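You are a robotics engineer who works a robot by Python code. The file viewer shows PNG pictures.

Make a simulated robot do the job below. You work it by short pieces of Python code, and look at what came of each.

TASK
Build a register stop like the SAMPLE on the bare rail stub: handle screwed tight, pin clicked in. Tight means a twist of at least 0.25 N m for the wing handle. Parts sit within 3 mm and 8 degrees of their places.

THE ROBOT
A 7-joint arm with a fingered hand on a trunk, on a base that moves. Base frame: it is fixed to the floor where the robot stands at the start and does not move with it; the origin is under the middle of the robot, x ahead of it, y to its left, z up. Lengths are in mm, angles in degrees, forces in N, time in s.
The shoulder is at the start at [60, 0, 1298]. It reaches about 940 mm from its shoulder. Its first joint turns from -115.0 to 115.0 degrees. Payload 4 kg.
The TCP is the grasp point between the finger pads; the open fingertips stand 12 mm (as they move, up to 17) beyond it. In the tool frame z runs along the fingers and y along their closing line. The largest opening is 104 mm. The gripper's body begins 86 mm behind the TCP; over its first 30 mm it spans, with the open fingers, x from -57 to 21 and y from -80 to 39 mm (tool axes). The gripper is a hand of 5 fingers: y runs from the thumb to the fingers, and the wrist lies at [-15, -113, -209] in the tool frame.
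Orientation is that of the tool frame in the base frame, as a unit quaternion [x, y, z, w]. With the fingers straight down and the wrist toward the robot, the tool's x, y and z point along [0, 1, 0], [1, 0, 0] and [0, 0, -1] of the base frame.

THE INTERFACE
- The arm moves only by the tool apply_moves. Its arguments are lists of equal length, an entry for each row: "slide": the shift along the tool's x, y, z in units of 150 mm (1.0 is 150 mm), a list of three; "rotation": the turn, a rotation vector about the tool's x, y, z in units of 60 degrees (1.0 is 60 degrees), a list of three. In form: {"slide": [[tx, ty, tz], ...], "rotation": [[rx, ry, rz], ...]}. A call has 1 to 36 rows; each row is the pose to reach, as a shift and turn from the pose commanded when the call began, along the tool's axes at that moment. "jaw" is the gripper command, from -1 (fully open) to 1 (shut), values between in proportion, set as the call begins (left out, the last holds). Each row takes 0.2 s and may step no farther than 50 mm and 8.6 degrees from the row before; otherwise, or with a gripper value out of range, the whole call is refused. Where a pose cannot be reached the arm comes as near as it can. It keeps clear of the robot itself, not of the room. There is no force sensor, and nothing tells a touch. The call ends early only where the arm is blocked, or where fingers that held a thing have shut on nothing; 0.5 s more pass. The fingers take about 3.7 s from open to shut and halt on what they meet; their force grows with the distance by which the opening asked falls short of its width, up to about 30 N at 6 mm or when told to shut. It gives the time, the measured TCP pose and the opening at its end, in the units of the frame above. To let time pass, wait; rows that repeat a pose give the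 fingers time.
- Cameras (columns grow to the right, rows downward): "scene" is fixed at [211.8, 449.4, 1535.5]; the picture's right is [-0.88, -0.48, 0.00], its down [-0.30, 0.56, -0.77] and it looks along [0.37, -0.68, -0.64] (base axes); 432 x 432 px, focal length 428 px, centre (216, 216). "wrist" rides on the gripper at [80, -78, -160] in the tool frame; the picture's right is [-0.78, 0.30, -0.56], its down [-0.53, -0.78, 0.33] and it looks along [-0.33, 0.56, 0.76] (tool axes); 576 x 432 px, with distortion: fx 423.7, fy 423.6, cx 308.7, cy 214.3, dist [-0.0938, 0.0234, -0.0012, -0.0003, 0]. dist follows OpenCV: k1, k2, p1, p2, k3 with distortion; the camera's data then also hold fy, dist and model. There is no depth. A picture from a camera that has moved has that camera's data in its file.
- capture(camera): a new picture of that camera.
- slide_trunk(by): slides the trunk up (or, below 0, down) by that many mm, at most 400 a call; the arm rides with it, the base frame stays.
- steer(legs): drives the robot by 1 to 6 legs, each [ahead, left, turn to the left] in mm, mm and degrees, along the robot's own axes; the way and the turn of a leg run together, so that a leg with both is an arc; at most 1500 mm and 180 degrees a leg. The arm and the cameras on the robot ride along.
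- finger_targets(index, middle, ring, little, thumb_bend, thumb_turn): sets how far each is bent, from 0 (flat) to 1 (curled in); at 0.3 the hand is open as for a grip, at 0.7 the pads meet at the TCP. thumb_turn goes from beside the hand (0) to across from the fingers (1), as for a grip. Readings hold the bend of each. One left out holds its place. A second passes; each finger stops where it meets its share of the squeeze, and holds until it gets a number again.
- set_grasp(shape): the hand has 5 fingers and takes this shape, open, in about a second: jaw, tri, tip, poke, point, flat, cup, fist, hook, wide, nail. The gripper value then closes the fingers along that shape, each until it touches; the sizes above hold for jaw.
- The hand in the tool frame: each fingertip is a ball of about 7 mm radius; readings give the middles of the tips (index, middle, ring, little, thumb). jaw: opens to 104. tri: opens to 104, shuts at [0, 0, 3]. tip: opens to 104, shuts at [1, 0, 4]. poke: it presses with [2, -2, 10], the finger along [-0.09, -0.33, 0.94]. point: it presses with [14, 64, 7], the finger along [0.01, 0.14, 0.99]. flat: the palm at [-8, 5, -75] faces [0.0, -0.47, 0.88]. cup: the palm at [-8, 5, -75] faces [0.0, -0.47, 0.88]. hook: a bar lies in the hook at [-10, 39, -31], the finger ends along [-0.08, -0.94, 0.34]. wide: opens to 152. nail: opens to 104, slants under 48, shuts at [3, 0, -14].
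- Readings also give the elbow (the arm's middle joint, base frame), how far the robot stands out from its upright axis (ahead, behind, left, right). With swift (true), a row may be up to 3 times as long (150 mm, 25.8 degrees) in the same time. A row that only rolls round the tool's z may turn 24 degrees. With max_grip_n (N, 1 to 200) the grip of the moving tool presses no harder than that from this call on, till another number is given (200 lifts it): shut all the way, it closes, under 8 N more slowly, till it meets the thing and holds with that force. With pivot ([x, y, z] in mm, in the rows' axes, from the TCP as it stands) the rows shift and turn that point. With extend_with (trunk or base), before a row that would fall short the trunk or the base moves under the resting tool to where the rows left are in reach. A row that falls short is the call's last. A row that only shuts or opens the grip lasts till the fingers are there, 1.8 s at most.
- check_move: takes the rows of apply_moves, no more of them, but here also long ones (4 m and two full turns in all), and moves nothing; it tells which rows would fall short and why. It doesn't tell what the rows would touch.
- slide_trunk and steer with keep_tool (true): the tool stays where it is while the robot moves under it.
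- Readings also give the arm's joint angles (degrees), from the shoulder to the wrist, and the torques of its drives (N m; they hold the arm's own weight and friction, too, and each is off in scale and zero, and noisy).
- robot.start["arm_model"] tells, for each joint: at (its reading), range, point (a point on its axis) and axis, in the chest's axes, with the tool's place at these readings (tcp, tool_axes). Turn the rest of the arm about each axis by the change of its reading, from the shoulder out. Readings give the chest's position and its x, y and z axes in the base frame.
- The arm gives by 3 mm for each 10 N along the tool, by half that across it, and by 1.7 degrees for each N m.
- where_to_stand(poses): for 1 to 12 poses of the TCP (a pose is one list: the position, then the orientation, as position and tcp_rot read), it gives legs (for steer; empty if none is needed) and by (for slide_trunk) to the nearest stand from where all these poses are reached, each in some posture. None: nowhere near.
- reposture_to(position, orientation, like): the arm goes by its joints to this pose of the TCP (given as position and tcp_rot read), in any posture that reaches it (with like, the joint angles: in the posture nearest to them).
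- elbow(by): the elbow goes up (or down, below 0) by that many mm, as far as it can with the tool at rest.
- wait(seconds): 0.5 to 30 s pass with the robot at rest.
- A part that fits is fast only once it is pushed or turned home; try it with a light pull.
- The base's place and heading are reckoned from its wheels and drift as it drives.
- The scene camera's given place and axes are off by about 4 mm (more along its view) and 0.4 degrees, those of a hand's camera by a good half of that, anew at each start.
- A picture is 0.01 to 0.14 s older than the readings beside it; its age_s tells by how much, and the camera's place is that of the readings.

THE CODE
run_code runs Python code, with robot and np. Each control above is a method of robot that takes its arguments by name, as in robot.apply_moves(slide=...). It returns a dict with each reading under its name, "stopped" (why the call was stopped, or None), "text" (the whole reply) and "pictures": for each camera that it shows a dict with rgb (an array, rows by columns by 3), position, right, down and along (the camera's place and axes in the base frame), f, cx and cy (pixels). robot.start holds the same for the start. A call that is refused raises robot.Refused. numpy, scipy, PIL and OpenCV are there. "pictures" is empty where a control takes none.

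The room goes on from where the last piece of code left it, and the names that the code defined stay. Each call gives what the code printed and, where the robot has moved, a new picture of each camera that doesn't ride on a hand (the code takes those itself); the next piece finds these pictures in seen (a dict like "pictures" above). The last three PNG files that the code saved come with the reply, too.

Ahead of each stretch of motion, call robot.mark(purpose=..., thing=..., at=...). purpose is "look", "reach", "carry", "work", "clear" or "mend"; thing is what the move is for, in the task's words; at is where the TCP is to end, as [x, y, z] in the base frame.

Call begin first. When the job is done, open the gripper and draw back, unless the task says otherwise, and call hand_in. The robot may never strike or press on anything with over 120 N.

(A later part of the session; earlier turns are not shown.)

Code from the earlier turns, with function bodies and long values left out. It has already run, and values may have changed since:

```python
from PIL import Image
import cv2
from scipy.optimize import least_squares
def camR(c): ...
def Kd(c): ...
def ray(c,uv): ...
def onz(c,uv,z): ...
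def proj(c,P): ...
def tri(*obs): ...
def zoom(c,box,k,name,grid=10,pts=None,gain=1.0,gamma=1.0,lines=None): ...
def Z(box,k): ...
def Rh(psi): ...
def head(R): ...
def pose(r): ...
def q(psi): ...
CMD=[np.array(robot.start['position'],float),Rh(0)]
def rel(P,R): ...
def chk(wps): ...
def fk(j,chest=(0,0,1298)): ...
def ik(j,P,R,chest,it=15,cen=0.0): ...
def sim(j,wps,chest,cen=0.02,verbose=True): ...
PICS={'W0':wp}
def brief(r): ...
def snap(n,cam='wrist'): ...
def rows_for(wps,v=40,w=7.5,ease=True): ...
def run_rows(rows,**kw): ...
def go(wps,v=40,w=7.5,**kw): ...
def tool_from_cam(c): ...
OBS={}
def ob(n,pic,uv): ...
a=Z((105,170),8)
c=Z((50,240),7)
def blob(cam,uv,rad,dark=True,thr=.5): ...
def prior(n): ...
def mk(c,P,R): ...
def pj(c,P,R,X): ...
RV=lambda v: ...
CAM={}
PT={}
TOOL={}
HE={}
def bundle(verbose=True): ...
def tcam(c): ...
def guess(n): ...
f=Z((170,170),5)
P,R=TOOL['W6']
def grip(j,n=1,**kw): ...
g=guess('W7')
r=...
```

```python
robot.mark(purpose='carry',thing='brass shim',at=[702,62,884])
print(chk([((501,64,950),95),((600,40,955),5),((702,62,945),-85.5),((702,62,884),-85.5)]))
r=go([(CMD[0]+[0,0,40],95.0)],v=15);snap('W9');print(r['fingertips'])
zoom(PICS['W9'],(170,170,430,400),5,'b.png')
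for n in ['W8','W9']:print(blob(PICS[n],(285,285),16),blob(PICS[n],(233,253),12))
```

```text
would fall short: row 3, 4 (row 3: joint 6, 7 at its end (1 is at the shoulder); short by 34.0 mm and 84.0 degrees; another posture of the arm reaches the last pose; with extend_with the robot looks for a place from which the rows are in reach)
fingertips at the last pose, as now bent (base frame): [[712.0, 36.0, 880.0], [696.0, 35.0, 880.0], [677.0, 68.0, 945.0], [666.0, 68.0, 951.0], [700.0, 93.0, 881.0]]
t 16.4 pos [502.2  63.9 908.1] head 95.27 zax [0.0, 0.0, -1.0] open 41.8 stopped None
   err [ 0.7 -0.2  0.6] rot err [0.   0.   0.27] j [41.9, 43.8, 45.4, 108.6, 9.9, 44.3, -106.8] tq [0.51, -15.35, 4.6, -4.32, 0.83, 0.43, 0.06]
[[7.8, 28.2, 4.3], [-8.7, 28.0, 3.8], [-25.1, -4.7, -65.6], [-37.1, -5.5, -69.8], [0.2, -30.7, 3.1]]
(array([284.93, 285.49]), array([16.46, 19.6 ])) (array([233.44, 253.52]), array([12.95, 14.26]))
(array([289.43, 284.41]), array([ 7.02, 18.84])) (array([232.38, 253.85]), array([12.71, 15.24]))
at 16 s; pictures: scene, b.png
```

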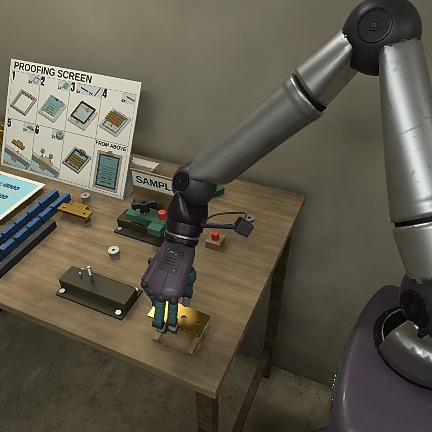

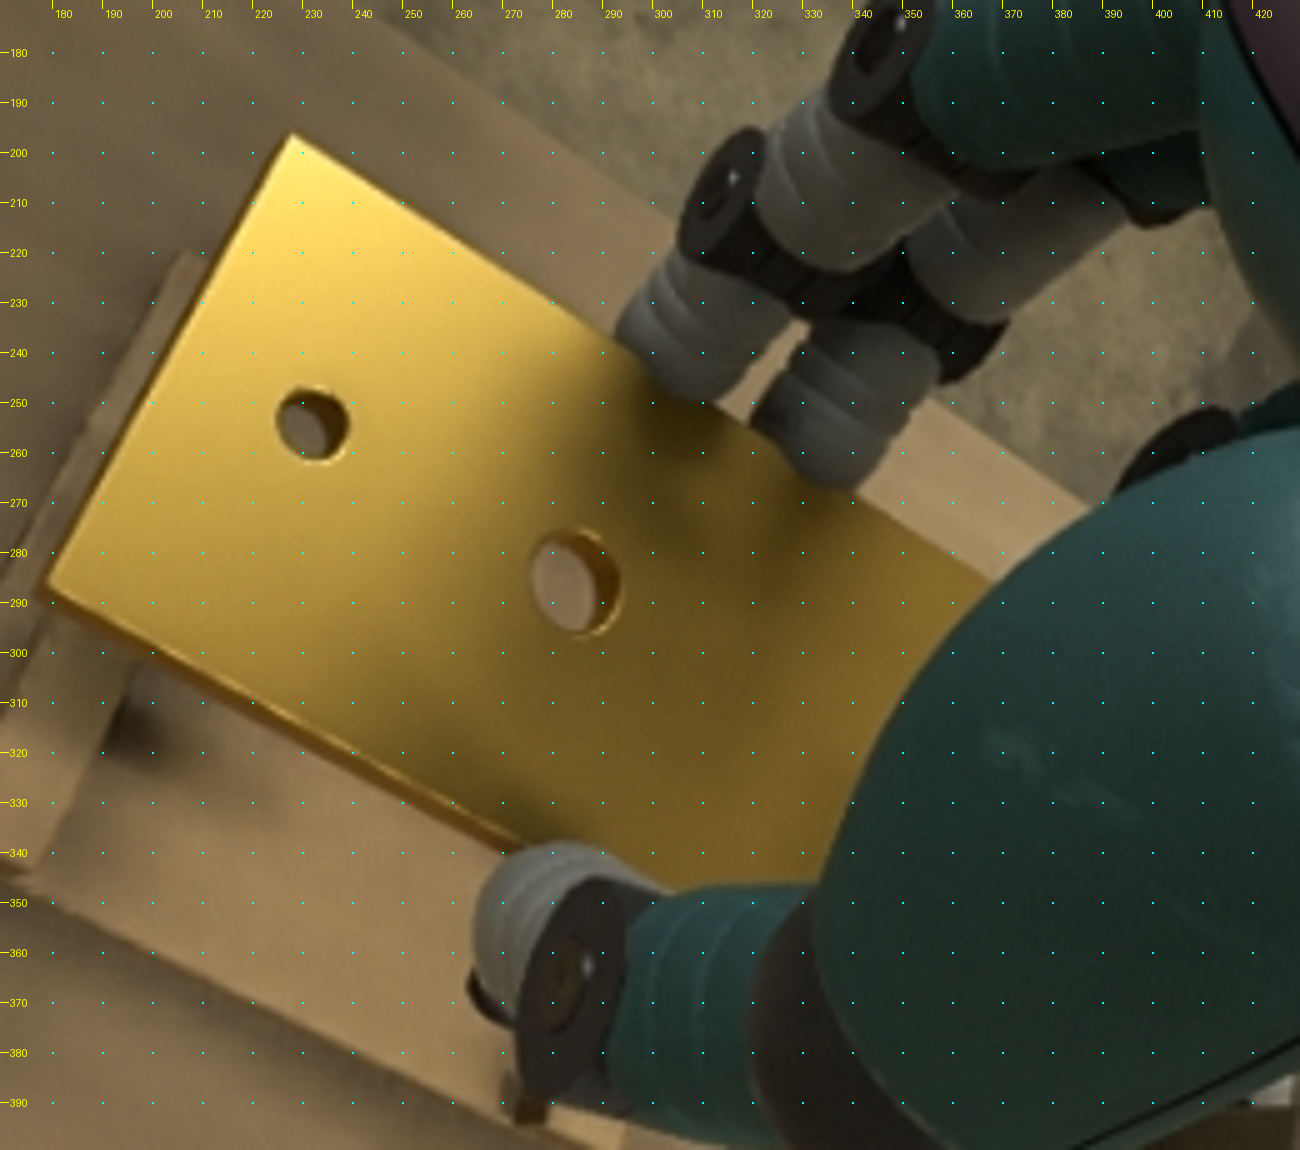

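```python
def chk(wps):
    h0=head(CMD[1])
    return robot.check_move(slide=[rel(P,Rh(h))[0] for P,h in wps],rotation=[[0,0,-(h-h0)/60] for P,h in wps])['text']
print(chk([((570,55,942),10),((660,60,940),-50),((702,62,935),-85),((702,62,884),-85)]))
def vcam(P,h):
    R=Rh(h) if np.isscalar(h) else h;return mk(PICS['W5'],np.array(P)+R@HE['t'],R@HE['R'])
for n,p in [('stud base',(300,298)),('dowel base',(221,267))]:print(onz(CAM['S0'],c(*p),878.3))
print(proj(vcam((570,55,942),10),[[712,62,878],[712,62,915],[740,64,885]]))
print(proj(vcam((660,60,940),-50),[[712,62,878],[712,62,915],[740,64,885]]))
print(proj(vcam((702,62,935),-85),[[712,62,878],[712,62,915],[740,64,885]]))
```

```text
every row is in reach
fingertips at the last pose, as now bent (base frame): [[713.0, 36.0, 880.0], [696.0, 35.0, 880.0], [677.0, 66.0, 949.0], [665.0, 66.0, 954.0], [700.0, 93.0, 881.0]]
[711.69  62.19 878.3 ]
[740.09  64.   878.3 ]
[[333.21 158.86]
 [364.52 136.28]
 [350.42 132.68]]
[[208.15 231.31]
 [234.84 209.46]
 [191.23 183.83]]
[[235.74 302.46]
 [267.62 289.53]
 [196.9  274.19]]
at 16 s; pictures: scene
```

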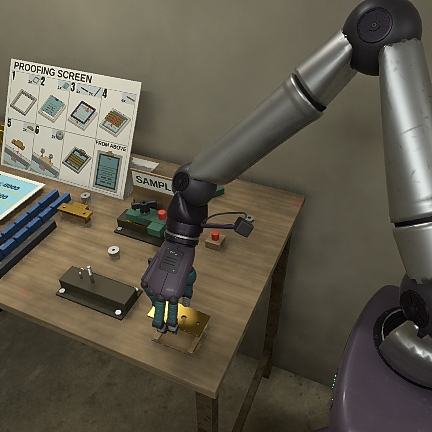

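```python
r=go([((515,60,932),72),((580,55,940),-3)]);snap('W10')
r=go([((645,58,936),-62)]);snap('W11');print(r['fingertips'])
Image.fromarray(PICS['W10']['rgb']).resize((1152,864),Image.LANCZOS).save('a.png')
Image.fromarray(PICS['W11']['rgb']).resize((1152,864),Image.LANCZOS).save('b.png')
```

```text
t 19.9 pos [580.4  56.7 939.4] head -3.08 zax [-0.0057, 0.0002, -1.0] open 40.7 stopped None
   err [ 0.4  1.7 -0.6] rot err [ 0.01  0.32 -0.08] j [-26.6, 24.7, -21.8, 119.8, 59.0, 1.6, -45.9] tq [-0.13, -13.29, -1.9, -6.15, 0.07, -0.63, 0.06]
t 22.4 pos [644.4  59.7 934.9] head -61.98 zax [0.0005, -0.0019, -1.0] open 40.7 stopped None
   err [-0.6  1.7 -1.1] rot err [-0.11 -0.03  0.02] j [-64.3, 75.5, -82.2, 92.9, 50.0, 53.0, 45.9] tq [0.18, -17.72, -10.16, -2.27, -0.7, -0.68, 0.05]
[[8.5, 28.6, 4.0], [-7.8, 27.7, 4.0], [-25.2, -4.6, -66.2], [-37.1, -5.5, -69.8], [1.6, -30.1, 2.6]]
at 22 s; pictures: scene, a.png, b.png
```

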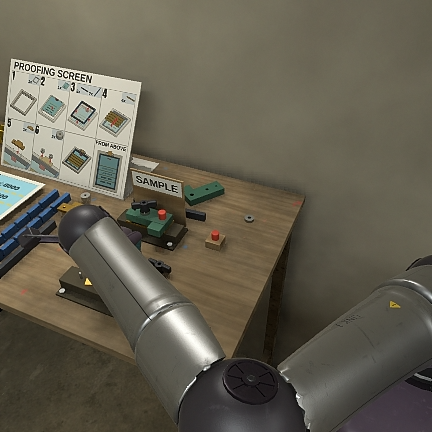

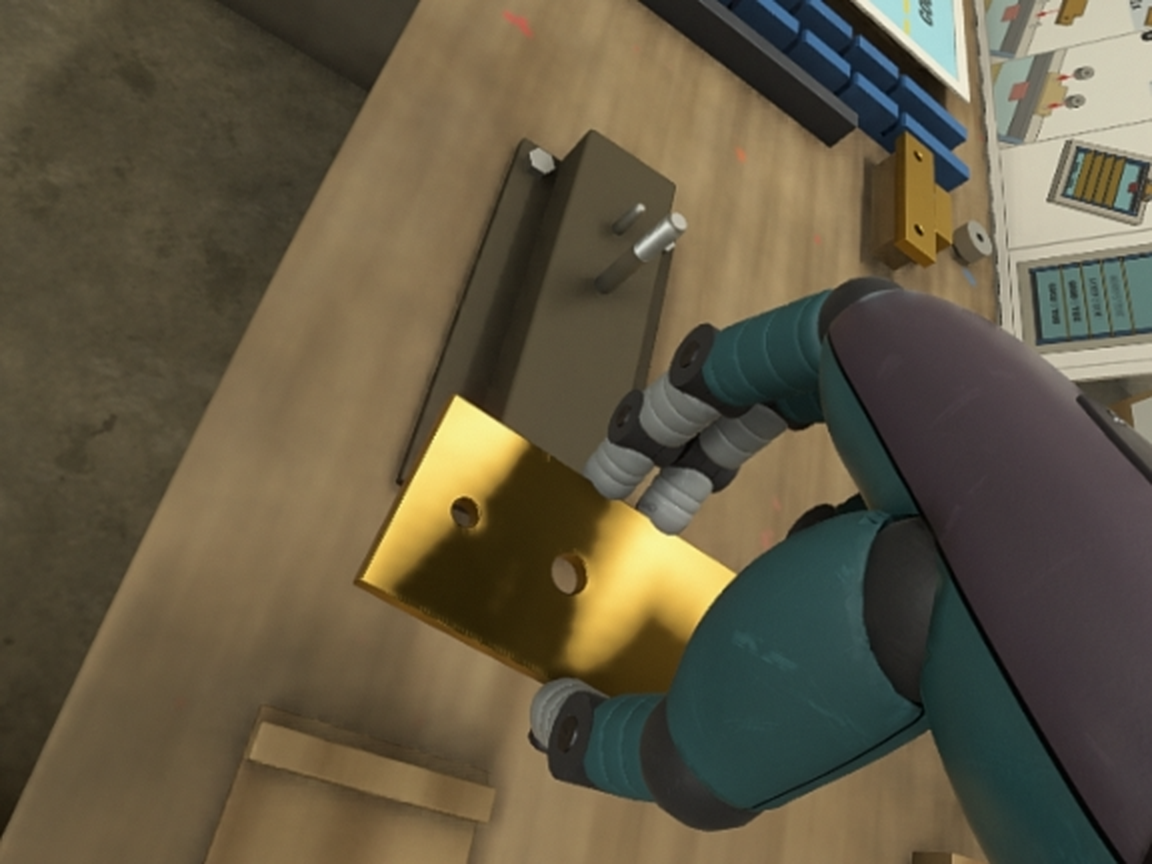

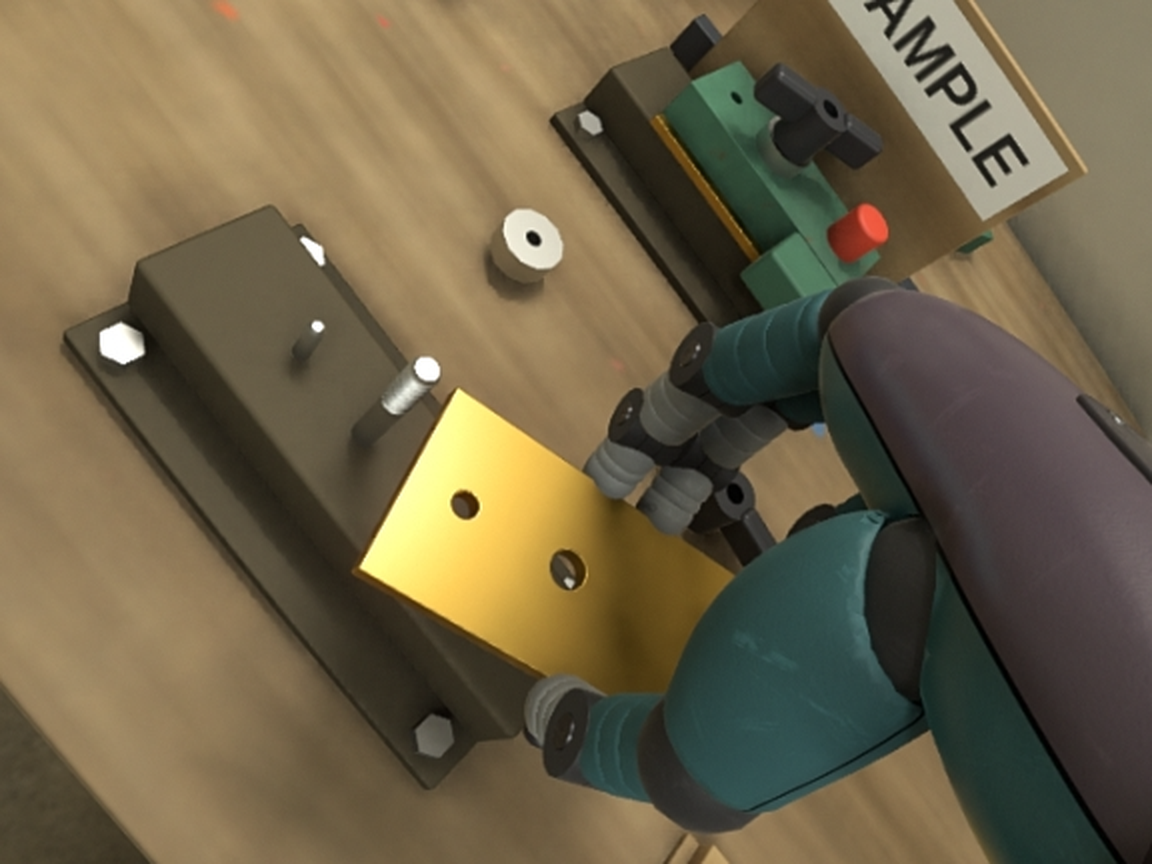

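```python
zoom(PICS['W10'],(245,55,375,160),9,'a.png',gamma=.8)
zoom(PICS['W11'],(20,90,290,300),5,'b.png',gamma=.8)
zoom(PICS['W11'],(270,0,460,160),7,'c.png',gamma=.7)
print(r['elbow'])
```

```text
[266.6, 305.7, 1198.0]
at 22 s; pictures: a.png, b.png, c.png
```

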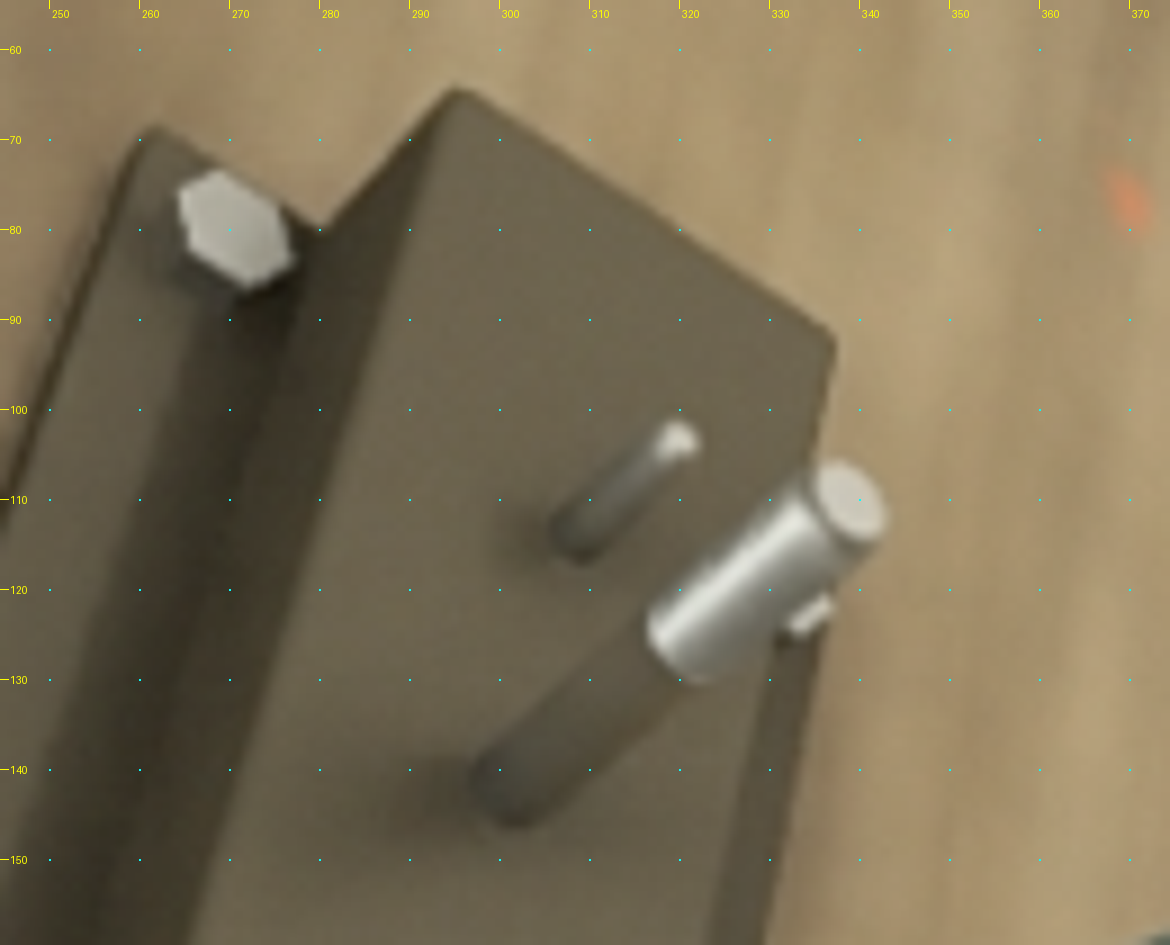

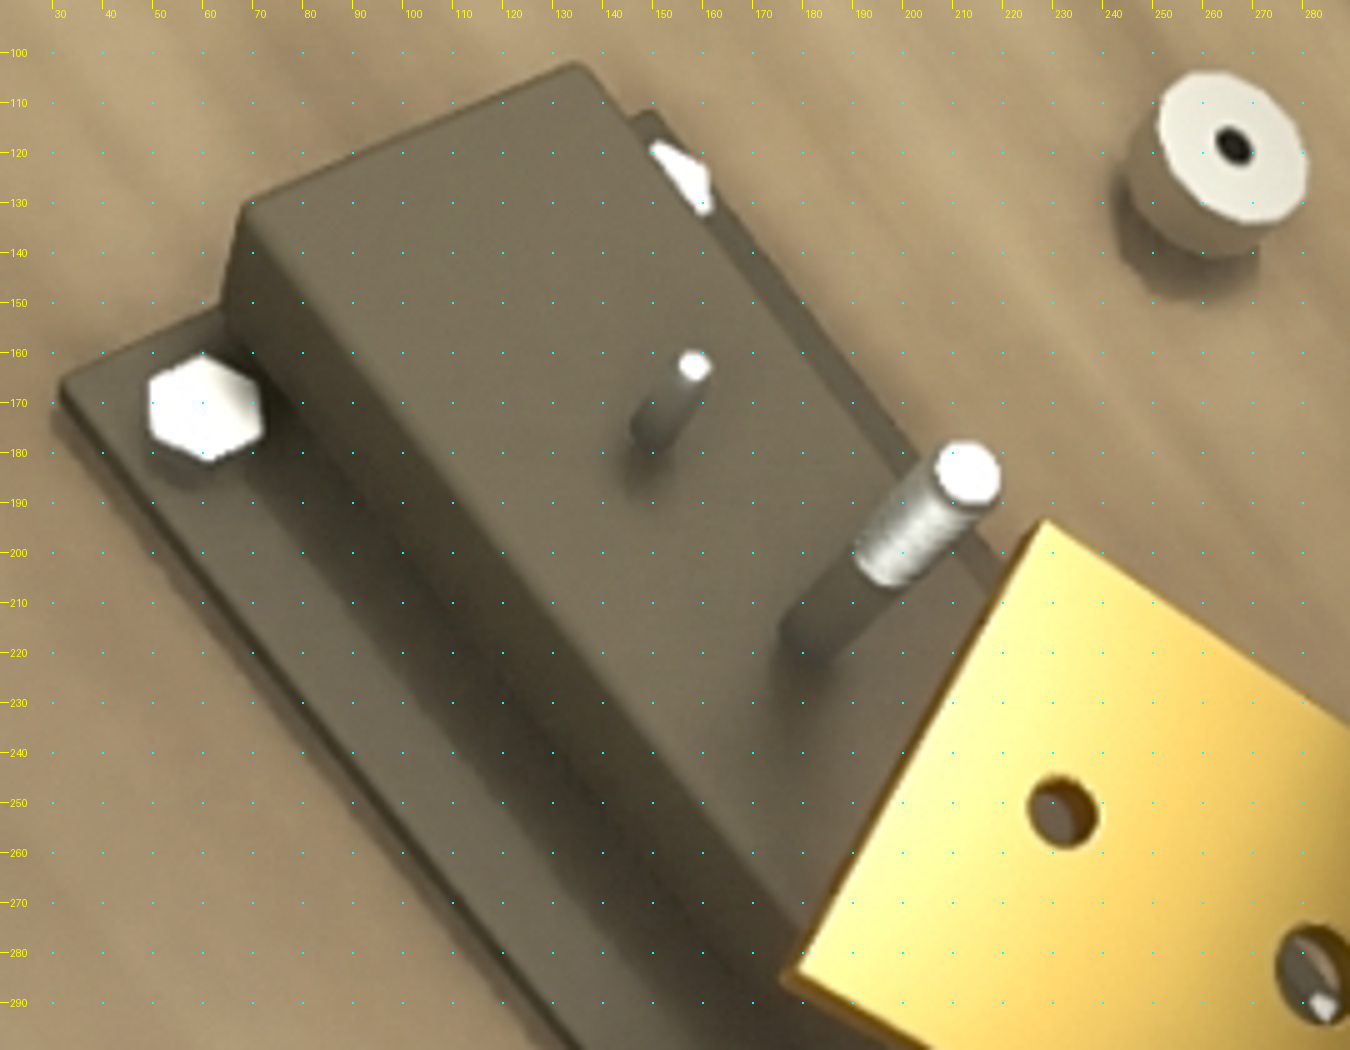

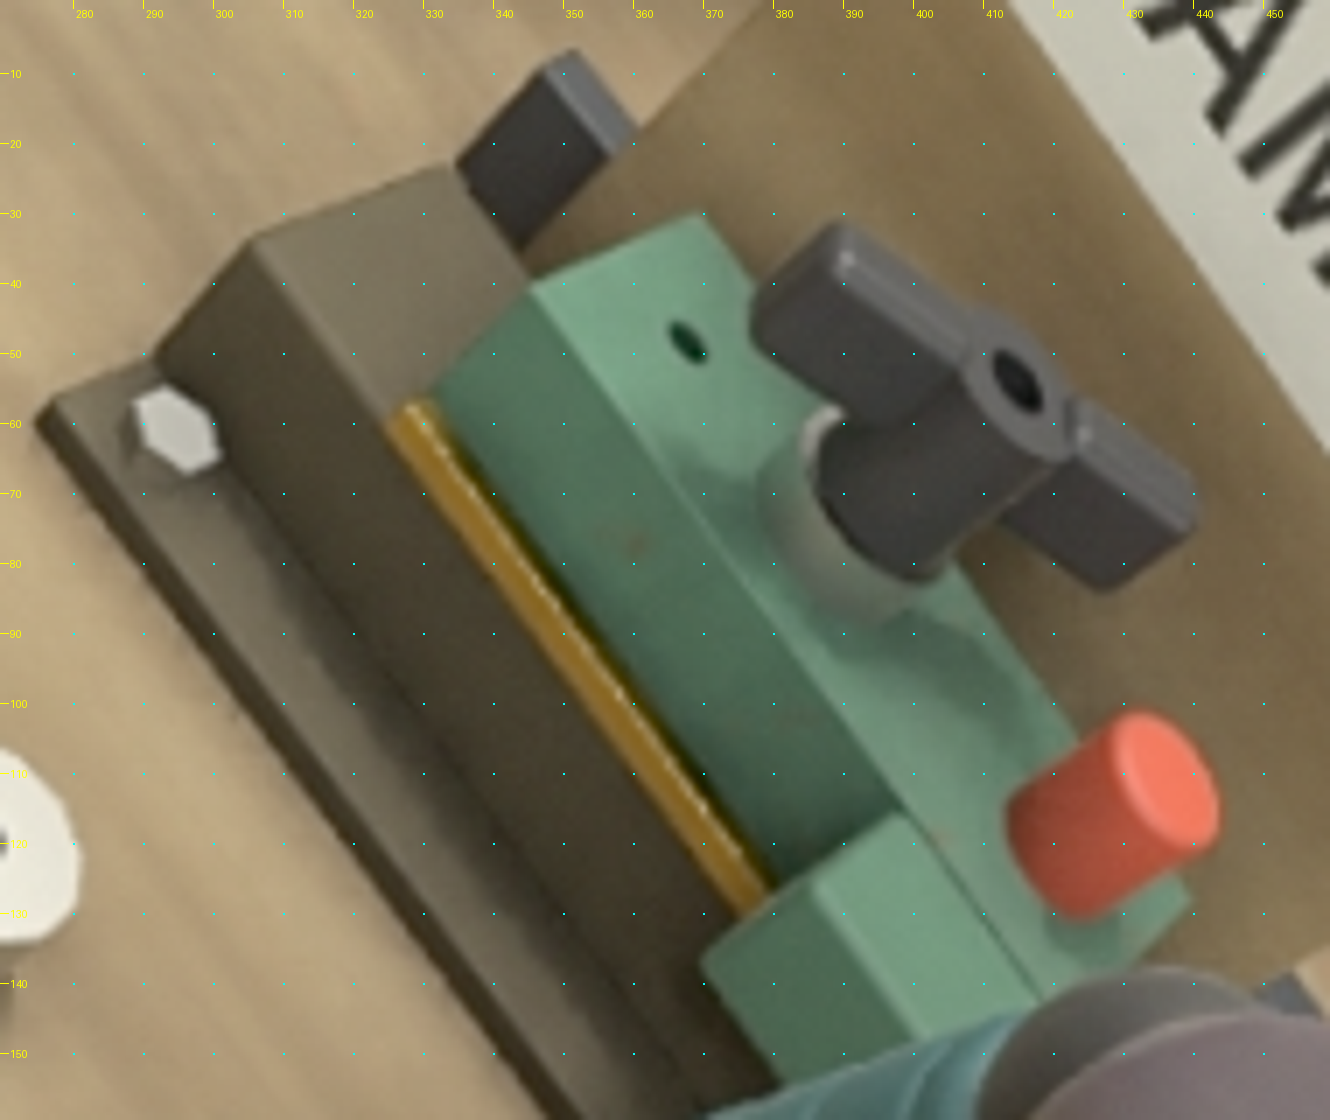

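```python
f=Z((245,55),9)
for n,p in [('stud',(851,501)),('dowel',(679,439)),('bolt3',(236,230))]: ob(n,'W10',f(*p))
f=Z((20,90),5)
for n,p in [('stud',(968,472)),('dowel',(694,365)),('bolt3',(205.5,407.5)),('nut',(1233,146))]: ob(n,'W11',f(*p))
for n,p in [('stud',(270,188)),('dowel',(210,231)),('bolt3',(84,353)),('bolt4',(477,506))]: ob(n,'S0',c(*p))
p,ev=blob(PICS['W11'],(217,367),17,False);ob('bolt4','W11',p);print(p,ev)
p,ev=blob(PICS['W11'],(367,246),7,True);ob('handle','W11',p);print(p,ev)
p,ev=blob(PICS['W10'],(489,119),4,True);ob('nut','W10',p);print(p,ev)
f=Z((270,0),7)
for n,p in [('sbolt3',(176,430)),('shandle',(1017,381)),('spin',(1166,780))]: ob(n,'W11',f(*p))
for n,p in [('sbolt3',(116,468)),('shandle',(311,260)),('spin',(455,333))]: ob(n,'S0',a(*p))
p,ev=blob(PICS['W3'],(450,129),6,True);ob('shandle','W3',p);print(p,ev)
def redblob(cam,uv,rad):
    x=cam['rgb'].astype(float);g=(x[...,0]-x[...,1])/(x[...,0]+x[...,1]+1)*255;g=cv2.GaussianBlur(g,(0,0),.8)
    return blob({'rgb':np.dstack([g]*3)},uv,rad,False)[0]
for n,L in [('spot1',[('W3',(372,26),6),('W10',(370,77),8),('W11',(113,5),5)]),('spot2',[('W3',(393,66),4),('W10',(409,120),4),('W11',(191,11),6)])]:
    for pic,uv,rad in L:
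        if (n,pic)!=('spot1','W11'): ob(n,pic,redblob(PICS[pic],uv,rad))
bundle()
for k in ['stud','dowel','bolt2','bolt3','bolt4','rail4','sbolt1','sbolt2','sbolt3','shandle','spin','handle','spot1','spot2','blue','shB','g mid','washer','pin']:print(k,PT[k])
d=PT['dowel']-PT['stud'];print(np.hypot(*d[:2]),np.degrees(np.arctan2(d[1],d[0])));d=PT['bolt3']-PT['bolt4'];print(np.degrees(np.arctan2(d[1],d[0])))
f=Z((245,55),9)
print('thread dia',np.hypot(800-875,477-550)/9/423.7*np.linalg.norm(PT['stud']-CAM['W10']['position']))
zoom(PICS['W11'],(170,180,380,360),6,'a.png')
```

```text
[216.6  367.96] [17.85 20.07]
[366.16 245.63] [ 7.76 14.58]
[489.5  118.26] [2.05 4.45]
[450.47 128.28] [3.74 8.21]
cost 1083.5 dof 137 handeye [ 1.56 -1.14 -0.23  0.04 -0.07  0.04] sd [0.56 0.53 1.9  0.11 0.09 0.08]
S0 [-1.25  5.26 -1.98 -0.04 -0.12  0.13] rms 0.14 worst rail4 [0.21 0.37]
W0 [ 0.29 -0.19  0.48 -0.02  0.03  0.02] rms 0.12 worst blk2 [-0.31  0.15]
W1 [-0.02 -0.38  0.06 -0.04 -0.01 -0.03] rms 0.05 worst g mid [0.08 0.  ]
W10 [-0.37  0.15  0.03  0.02 -0.06 -0.03] rms 32.66 worst nut [-91.14  67.06]
W11 [ 0.16 -0.19 -0.22  0.01  0.03 -0.01] rms 0.14 worst nut [ 0.15 -0.46]
W2 [ 0.14  0.44 -0.01  0.02 -0.01  0.03] rms 0.08 worst g c2 [-0.22  0.05]
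W3 [-0.42  0.1   0.24  0.02  0.03  0.03] rms 0.20 worst st1 [-0.78  0.1 ]
W4 [ 0.69 -0.02 -0.51 -0.03  0.    0.02] rms 0.15 worst st2 [-0.1  -0.36]
W5 [-0.22 -0.54  0.4   0.    0.   -0.02] rms 0.12 worst st2 [-0.23  0.35]
W6 [ 0.04  0.41 -0.03 -0.01 -0.01  0.01] rms 0.12 worst st1 [0.23 0.12]
stud [710.42  62.66 925.38]
dowel [738.49  65.14 895.89]
bolt2 [636.12  25.42 861.73]
bolt3 [765.72  98.6  860.79]
bolt4 [629.74  87.44 862.01]
rail4 [625.42  34.18 878.46]
sbolt1 [ 649.1  -121.93  862.04]
sbolt2 [ 655.38 -183.92  861.09]
sbolt3 [ 784.26 -110.24  861.86]
shandle [ 729.2  -146.19  936.5 ]
spin [ 683.35 -150.02  923.56]
handle [627.92 -51.02 872.59]
spot1 [868.09   6.42 851.5 ]
spot2 [853.61 -52.44 851.32]
blue [ 619.37 -140.95  850.9 ]
shB [490.18  63.6  867.03]
g mid [ 673.56 -337.95  870.74]
washer [ 531.13 -298.84  858.26]
pin [ 562.39 -181.13  887.3 ]
28.169589511321927 5.050335253429976
4.6911709017233205
thread dia 7.6915243731089165
at 22 s; pictures: a.png
```

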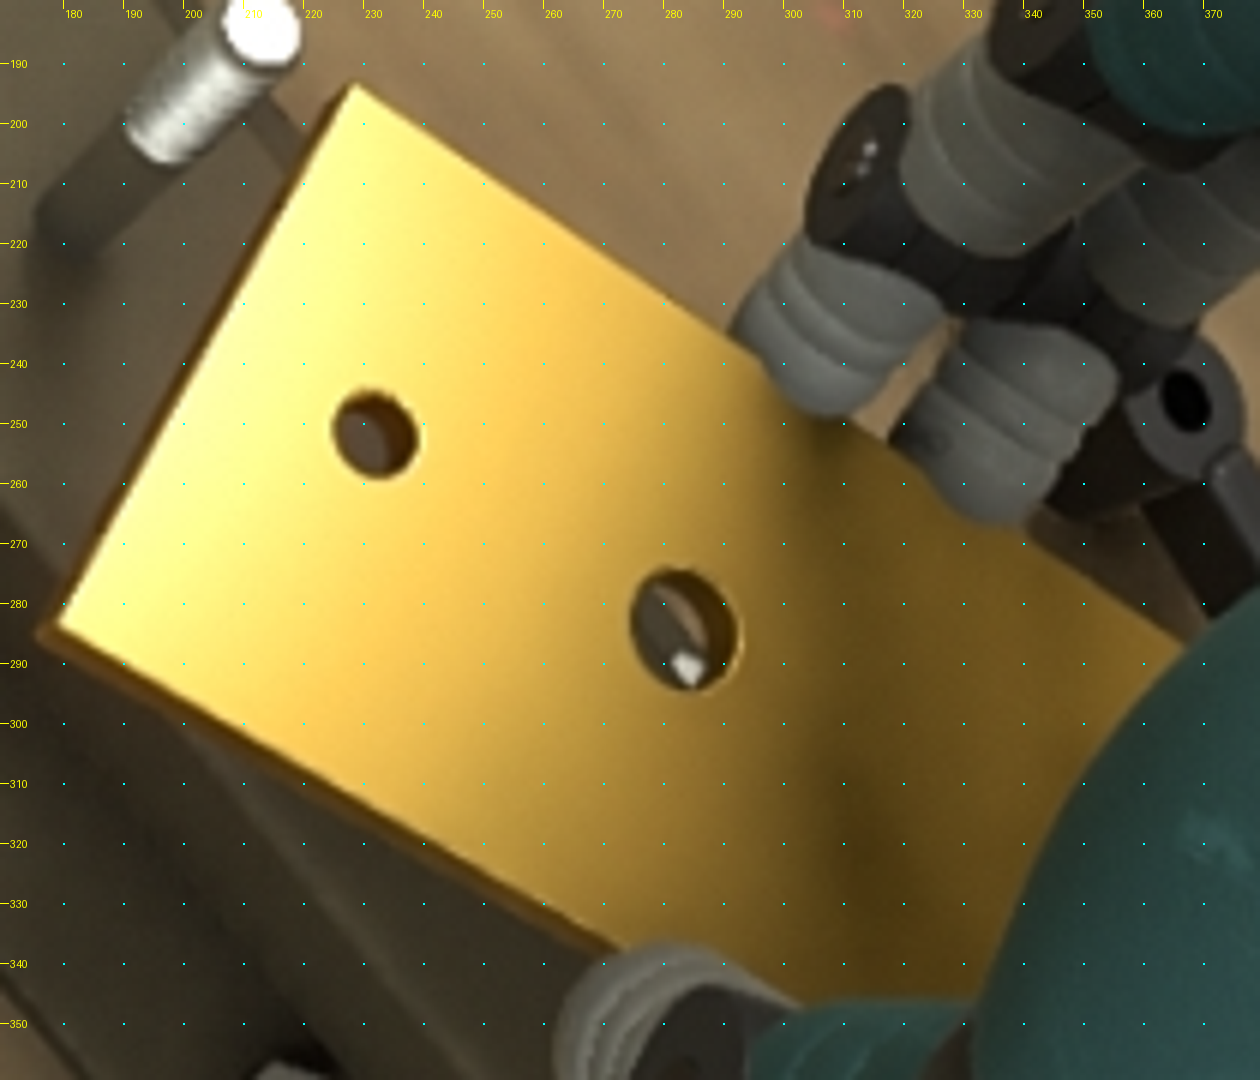

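```python
del OBS['nut']['W10']
bundle(False)
for k in ['stud','dowel','rail4','shandle','spin','handle']:print(k,PT[k])
# shim model: origin big hole on top face, x to the small hole, z down (as tool)
SHM={'B':[0,0,0],'S':[28,0,0],'c3':[41.7,23.9,0.3],'c4':[41.7,-23.7,0.5]}
def fitpose(cam,model,obs,P0,R0,sp=(3,3,.7),sr=(1.5,1.5,3),lines=[]):
    M=np.array([model[k] for k in obs],float);U=np.array([obs[k] for k in obs]);Pc,Rc=np.array(cam['position']),camR(cam)
    def res(x):
        R=RV(x[3:])@R0;P=P0+x[:3];o=[((pj(cam,Pc,Rc,M@R.T+P)-U)/.3).ravel(),x[:3]/sp,x[3:]/sr]
        for A,B,uv in lines:
            o_,v=ray(cam,uv);n=np.cross(R@A+P-o_,R@B+P-o_);o.append([n@v/np.linalg.norm(n)*cam['f']/.3])
        return np.concatenate(o)
    so=least_squares(res,np.zeros(6));print('fit',P0+so.x[:3],'rot',so.x[3:],'cost %.1f'%so.cost,'sd',np.sqrt(np.diag(np.linalg.inv(so.jac.T@so.jac))))
    return P0+so.x[:3],RV(so.x[3:])@R0
f=Z((170,170),5)
fitpose(tcam(PICS['W6']),SHM,{'B':f(588,592),'S':f(335,438),'c3':f(310,146),'c4':f(74,598)},np.array([7.4,0,4.8]),np.eye(3),lines=[([41.7,23.9,.3],[-60,23.9,.3],f(985,590)),([41.7,-23.7,.5],[-60,-23.7,.5],f(710,944))])
fitpose(tcam(PICS['W9']),SHM,{'B':f(577,582),'S':f(313,425),'c3':f(291,133),'c4':f(45,583)},np.array([9.8,0,2.1]),np.eye(3),lines=[([41.7,23.9,.3],[-60,23.9,.3],f(993,581)),([41.7,-23.7,.5],[-60,-23.7,.5],f(520,843))])
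f=Z((170,180),6)
IH=fitpose(tcam(PICS['W11']),SHM,{'B':f(685,629),'S':f(376,434),'c3':f(355,82),'c4':f(54,624)},np.array([9.8,0,2.1]),np.eye(3),lines=[([41.7,23.9,.3],[-60,23.9,.3],f(1185,646)),([41.7,-23.7,.5],[-60,-23.7,.5],f(620,948))])
```

```text
cost 30.1 dof 135 handeye [ 1.69 -0.92 -0.11  0.   -0.08  0.  ] sd [0.56 0.53 1.9  0.11 0.09 0.08]
stud [710.17  63.19 925.96]
dowel [738.1   65.65 896.55]
rail4 [625.34  34.25 878.11]
shandle [ 729.14 -146.08  936.14]
spin [ 683.29 -150.01  923.16]
handle [627.8  -50.96 872.3 ]
fit [ 7.61 -0.33  4.65] rot [0.33 0.24 0.09] cost 0.6 sd [0.15 0.22 0.46 0.47 0.38 0.18]
fit [10.2  -1.25  2.03] rot [ 0.38 -2.17  0.73] cost 2.1 sd [0.14 0.22 0.46 0.47 0.39 0.18]
fit [10.87 -0.87  2.29] rot [-0.03  0.36  0.92] cost 0.7 sd [0.14 0.22 0.46 0.46 0.38 0.18]
at 22 s; pictures: none, as the robot has not moved
```

```python
r=go([((699.6,60.0,936.5),-84.2)],v=25);snap('W12')
g=guess('W12');print(prior('W12')[0])
zoom(g,(40,150,380,400),4,'a.png',pts=proj(g,[PT[k] for k in ['stud','dowel','bolt3','bolt4','nut']]))
Image.fromarray(g['rgb']).resize((1152,864),Image.LANCZOS).save('b.png')
```

```text
t 24.5 pos [700.   60.3 935.7] head -83.93 zax [0.0002, -0.004, -1.0] open 40.6 stopped None
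   err [ 0.4  0.3 -0.8] rot err [-0.23 -0.01  0.27] j [-51.5, 82.4, -85.7, 68.6, 46.3, 75.5, 72.3] tq [0.52, -21.95, -8.98, -0.84, -1.02, -0.41, -0.03]
[699.81  60.55 936.09]
at 24 s; pictures: scene, a.png, b.png
```

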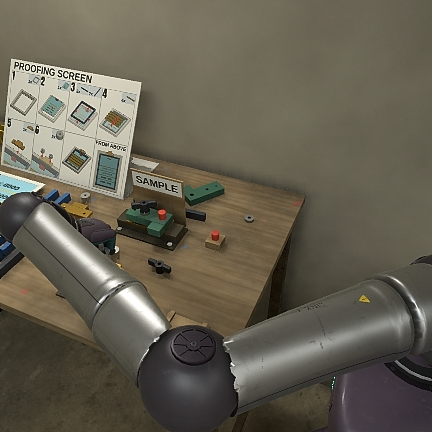

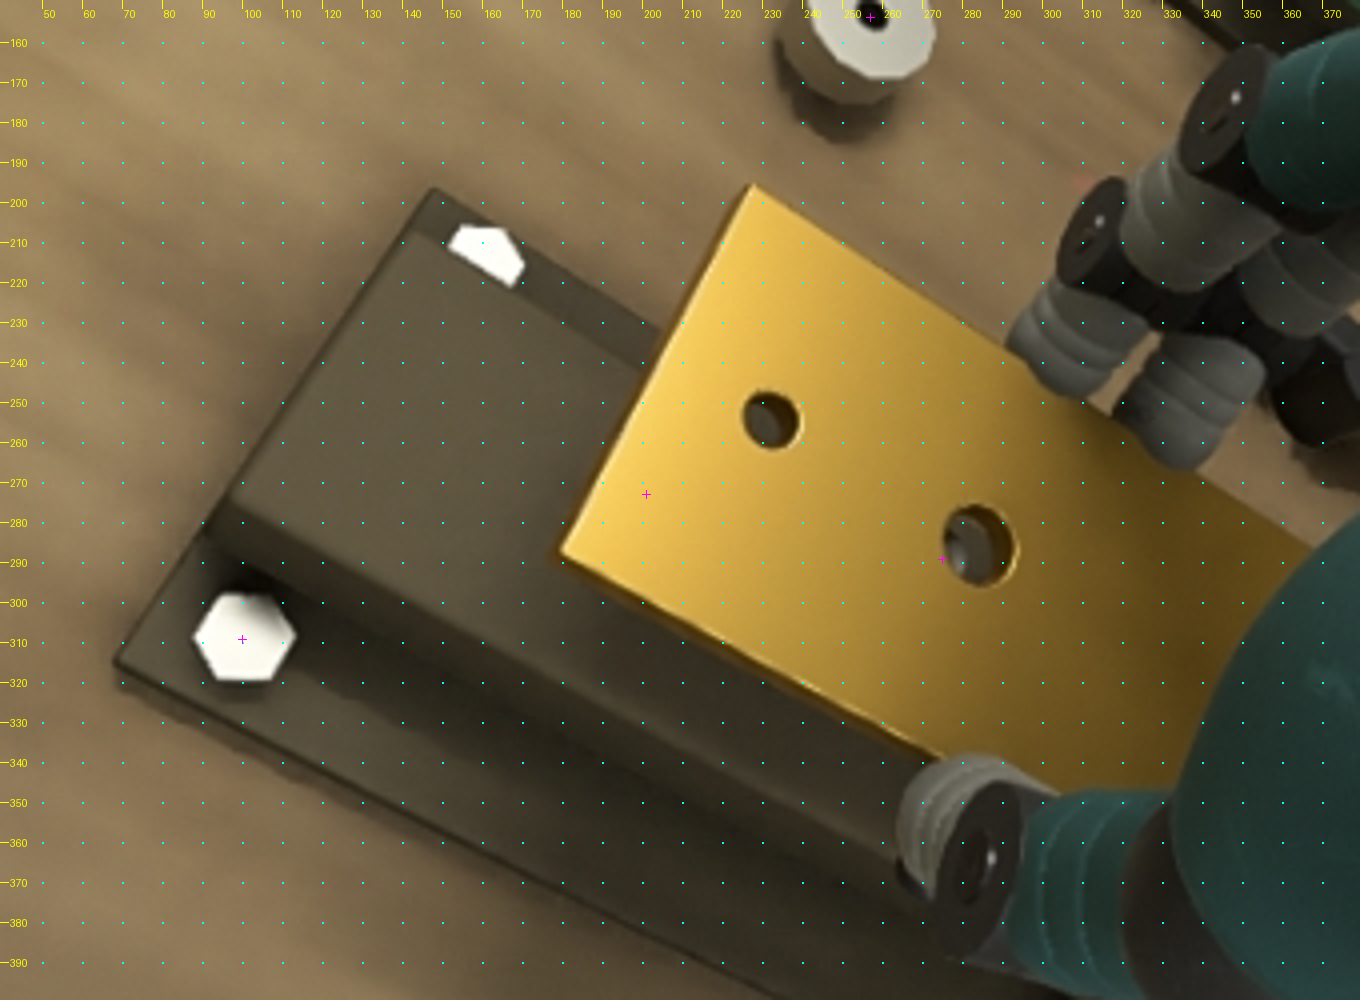

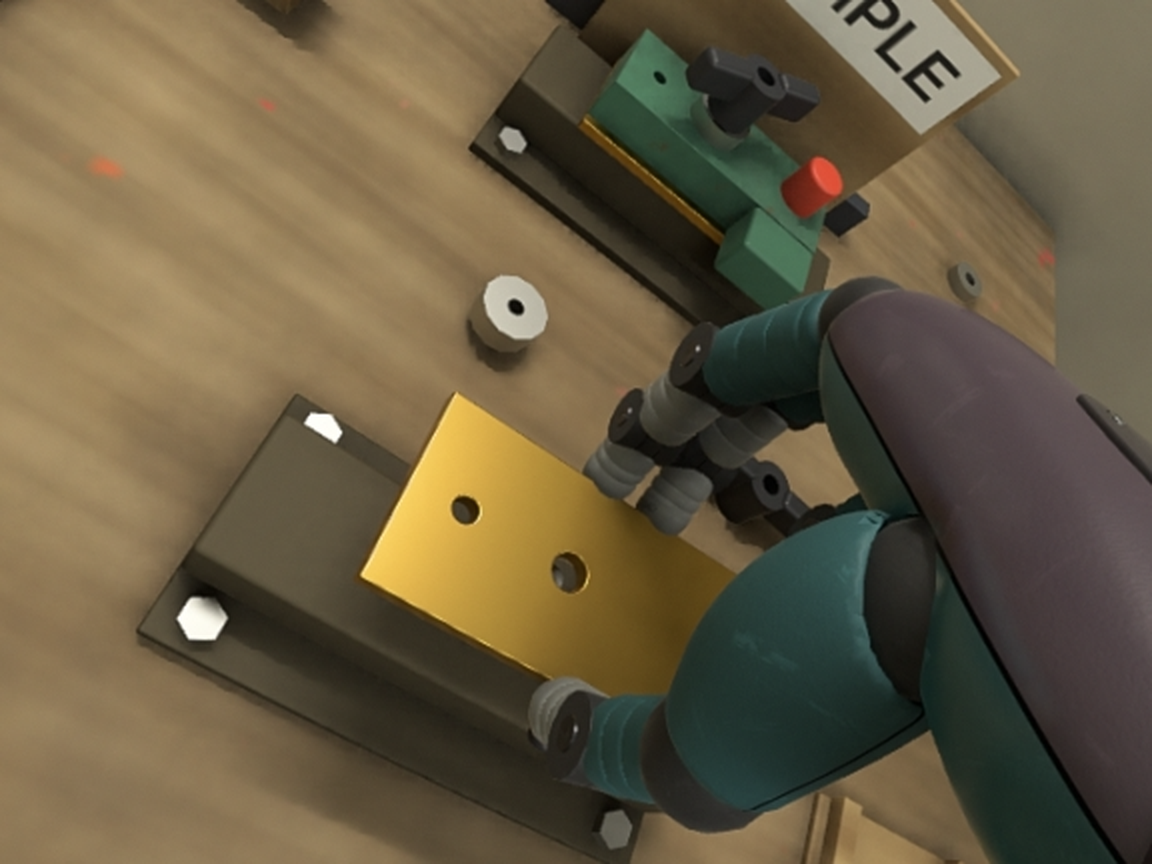

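```python
FEAT={'bolt3':(20,False),'bolt4':(17,False),'bolt2':(14,False),'nut':(8,True),'sbolt3':(12,False),'sbolt1':(12,False),'shandle':(8,True),'handle':(9,True),'washer':(4,True),'spot1':(14,'red'),'spot2':(7,'red'),'g mid':(9,True),'g small':(8,True),'g big':(11,True)}
def auto(n,keys):
    g=guess(n)
    for k in keys:
        rad,dk=FEAT[k];u=proj(g,PT[k])[0]
        try:
            if dk=='red':p=redblob(g,u,rad);ev=None
            else:p,ev=blob(g,u,rad,dk,.4 if dk else .5)
        except Exception as e: print(k,'none');continue
        ok=np.linalg.norm(p-u)<3.5;print(k,p,p-u,ev,ok)
        if ok:ob(k,n,p)
auto('W12',['bolt3','bolt4','nut','sbolt3','shandle','handle','washer','spot1','spot2'])
bundle(False)
f=Z((40,150),4)
IH=fitpose(tcam(PICS['W12']),SHM,{'B':f(980.5,545.5),'S':f(772,420),'c3':f(752,183),'c4':f(559,552)},np.array([10.5,-1,2.2]),np.eye(3),lines=[([41.7,23.9,.3],[-60,23.9,.3],f(1312,548)),([41.7,-23.7,.5],[-60,-23.7,.5],f(940,757))])
P,R=TOOL['W12'];print(P,head(R))
print('hole B',P+R@IH[0],'stud',PT['stud']);print('hole S',P+R@(IH[0]+IH[1]@[28,0,0]),'dowel',PT['dowel'])
```

```text
bolt3 [ 99.9  309.97] [-0.15  0.54] [19.18 23.61] True
bolt4 [307.7  414.41] [ 0.15 -2.09] [14.7  18.86] True
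nut [257.58 153.11] [ 0.4  -0.71] [6.26 8.53] True
sbolt3 [255.97  69.5 ] [ 0.24 -0.51] [ 9.67 14.49] True
shandle [382.68  37.92] [ 0.13 -0.32] [ 4.75 10.72] True
handle [385.   241.84] [ 0.88 -0.69] [ 6.56 10.04] True
washer [484.71 139.34] [ 0.63 -0.66] [2.28 6.1 ] True
spot1 [52.57 83.39] [ 0.9  -0.67] None True
spot2 [133.32  52.09] [ 0.31 -0.82] None True
cost 39.8 dof 153 handeye [ 1.9  -0.94 -0.03 -0.03 -0.05  0.02] sd [0.53 0.44 1.89 0.09 0.08 0.07]
fit [10.46 -1.48  2.01] rot [ 0.38  0.2  -0.2 ] cost 0.6 sd [0.14 0.21 0.45 0.46 0.38 0.18]
[699.81  60.65 935.79] -83.9957397243824
hole B [710.06  63.2  933.76] stud [710.23  63.12 925.88]
hole S [737.9   66.23 933.83] dowel [738.15  65.58 896.46]
at 24 s; pictures: none, as the robot has not moved
```

```python
def about(C,dh,d=(0,0,0)):
    Rz=RV([0,0,dh]);C=np.array([C[0],C[1],0]);return C+Rz@(CMD[0]-C)+np.array(d),Rz@CMD[1]
def locate(n,keys):
    auto(n,keys);ks=[k for k in OBS if n in OBS[k] and k in PT];X=np.array([PT[k] for k in ks]);U=np.array([OBS[k][n] for k in ks]);P0,R0=prior(n)
    def res(x):
        P=P0+x[:3];R=RV(x[3:])@R0
        return np.r_[((pj(PICS[n],P+R@HE['t'],R@HE['R'],X)-U)/.3).ravel(),x[:3]/.5,x[3:]/.07]
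    so=least_squares(res,np.zeros(6),loss='soft_l1',f_scale=2);P=P0+so.x[:3];R=RV(so.x[3:])@R0
    TOOL[n]=(P,R);CAM[n]=mk(PICS[n],P+R@HE['t'],R@HE['R']);print('tool',n,P,'head %.2f'%head(R),'corr',so.x,'cost %.1f'%so.cost);return P,R
r=go([about(PT['stud'],-1.2,(0.2,-0.1,-4.2))]);snap('W13')
P,R=locate('W13',['bolt3','bolt4','nut','sbolt3','shandle','handle','spot1','spot2'])
print('hole B',P+R@IH[0],'stud',PT['stud']);print('hole S',P+R@(IH[0]+IH[1]@[28,0,0]),'dowel',PT['dowel'])
zoom(CAM['W13'],(170,180,380,360),6,'a.png',pts=list(proj(CAM['W13'],[PT['stud']]))+list(proj(tcam(PICS['W13']),[IH[0]+IH[1]@np.array(v) for v in SHM.values()])))
```

```text
t 25.0 pos [700.   60.7 933.1] head -84.96 zax [-0.0038, -0.0042, -1.0] open 41.0 stopped None
   err [0.26 0.58 0.8 ] rot err [-0.24  0.22  0.44] j [-51.2, 82.8, -85.5, 67.9, 46.3, 76.1, 73.5] tq [0.78, -21.64, -9.16, -1.33, -1.06, -0.21, 0.05]
bolt3 [100.98 310.84] [-1.91  1.19] [19.59 23.94] True
bolt4 [312.12 412.43] [-0.48  0.  ] [14.65 18.82] True
nut [257.58 149.54] [-0.88 -0.11] [6.31 8.56] True
sbolt3 [254.42  64.81] [-0.97 -0.22] [ 9.66 14.71] True
shandle [382.38  31.51] [-0.93 -0.27] [ 4.83 10.73] True
handle [386.77 237.68] [-0.18  0.06] [ 6.58 10.1 ] True
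spot1 [48.39 80.78] [-1.72 -0.2 ] None True
spot2 [129.89  48.17] [-1.42 -0.37] None True
tool W13 [699.85  60.97 932.29] head -84.98 corr [-0.46 -0.62 -0.25 -0.01  0.01 -0.07] cost 6.8
hole B [710.14  63.35 930.24] stud [710.23  63.12 925.88]
hole S [738.02  65.89 930.24] dowel [738.15  65.58 896.46]
at 25 s; pictures: scene, a.png
```

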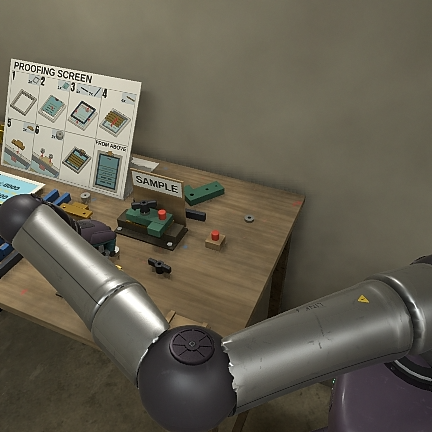

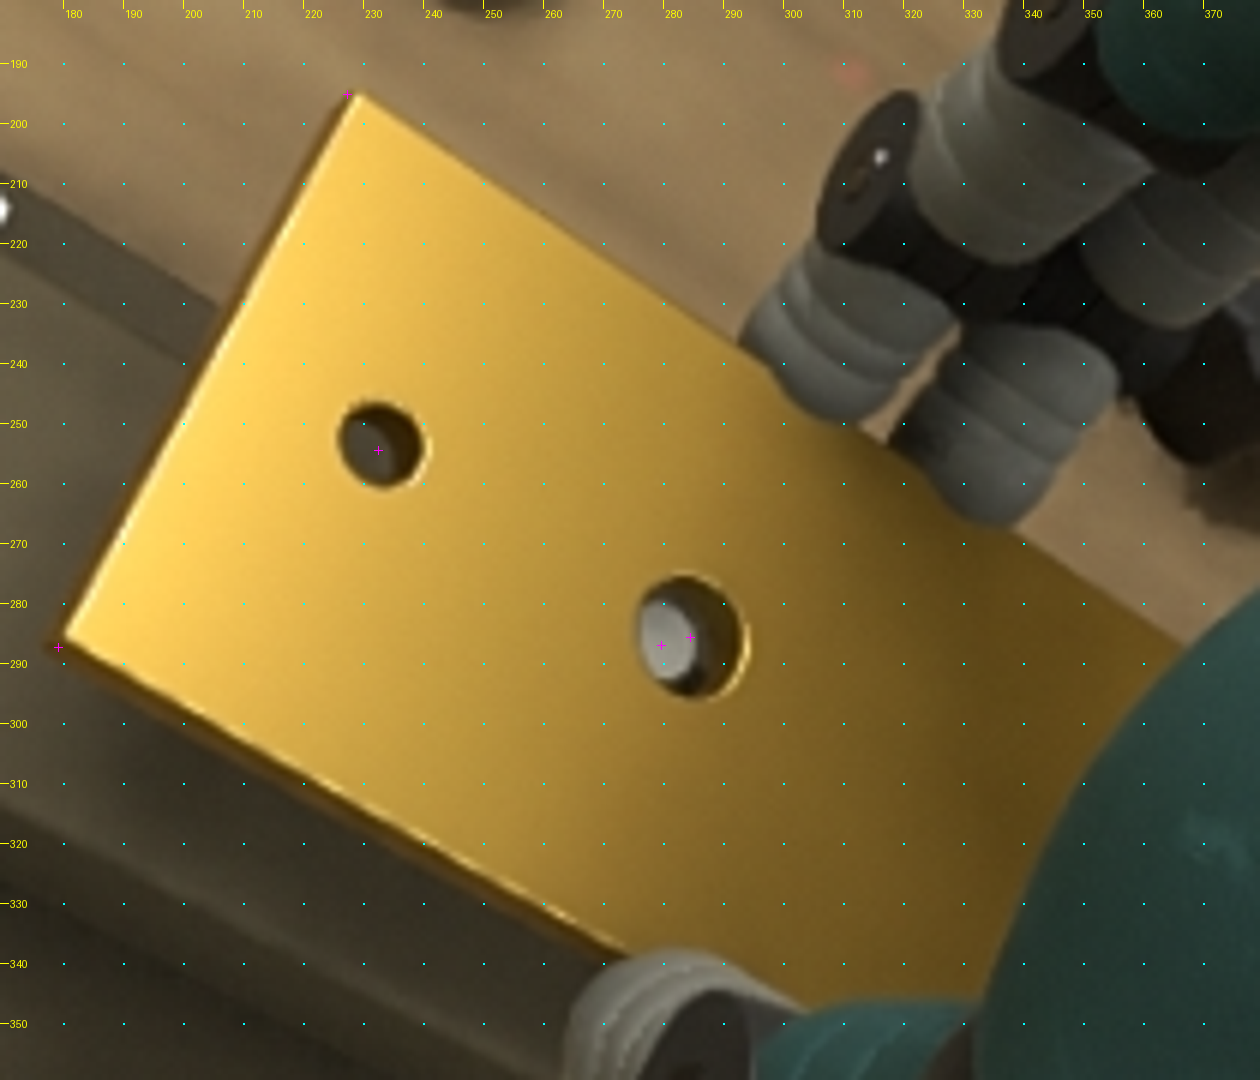

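```python
r=go([about(PT['stud'],-0.2,(0.1,-0.2,-28.5))],v=6);snap('W14')
P,R=locate('W14',['bolt3','bolt4','nut','sbolt3','handle','spot1','spot2'])
print('hole B',P+R@IH[0],'stud',PT['stud']);print('hole S',P+R@(IH[0]+IH[1]@[28,0,0]),'dowel',PT['dowel'])
zoom(CAM['W14'],(170,180,380,360),6,'a.png',pts=list(proj(CAM['W14'],[PT['stud'],PT['dowel']]))+list(proj(tcam(PICS['W13']),[IH[0]+IH[1]@np.array(v) for v in SHM.values()])))
```

```text
t 26.6 pos [701.   61.4 903.6] head -85.41 zax [-0.0038, -0.0062, -1.0] open 41.0 stopped None
   err [ 1.17  1.44 -0.2 ] rot err [-0.35  0.22  0.19] j [-50.8, 85.1, -83.6, 67.7, 47.0, 74.4, 75.5] tq [0.4, -21.76, -9.02, -0.99, -1.01, -0.36, 0.06]
bolt3 [111.76 304.16] [-2.54  1.99] [21.65 26.87] True
bolt4 [341.8  417.56] [-1.63  4.03] [11.45 16.72] False
nut [277.52 129.29] [-1.26  0.29] [6.41 9.5 ] True
sbolt3 [270.89  40.59] [-1.24  0.1 ] [ 9.81 16.13] True
handle [413.97 225.15] [-0.5   0.48] [ 6.35 11.09] True
spot1 [50.04 51.46] [-2.08  0.51] None True
spot2 [138.26  19.67] [-1.7   0.26] None True
tool W14 [700.28  60.25 903.07] head -85.52 corr [-0.43 -1.12 -0.11  0.02 -0.02 -0.04] cost 4.4
hole B [710.59  62.52 901.01] stud [710.23  63.12 925.88]
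hole S [738.5   64.8  900.99] dowel [738.15  65.58 896.46]
at 27 s; pictures: scene, a.png
```

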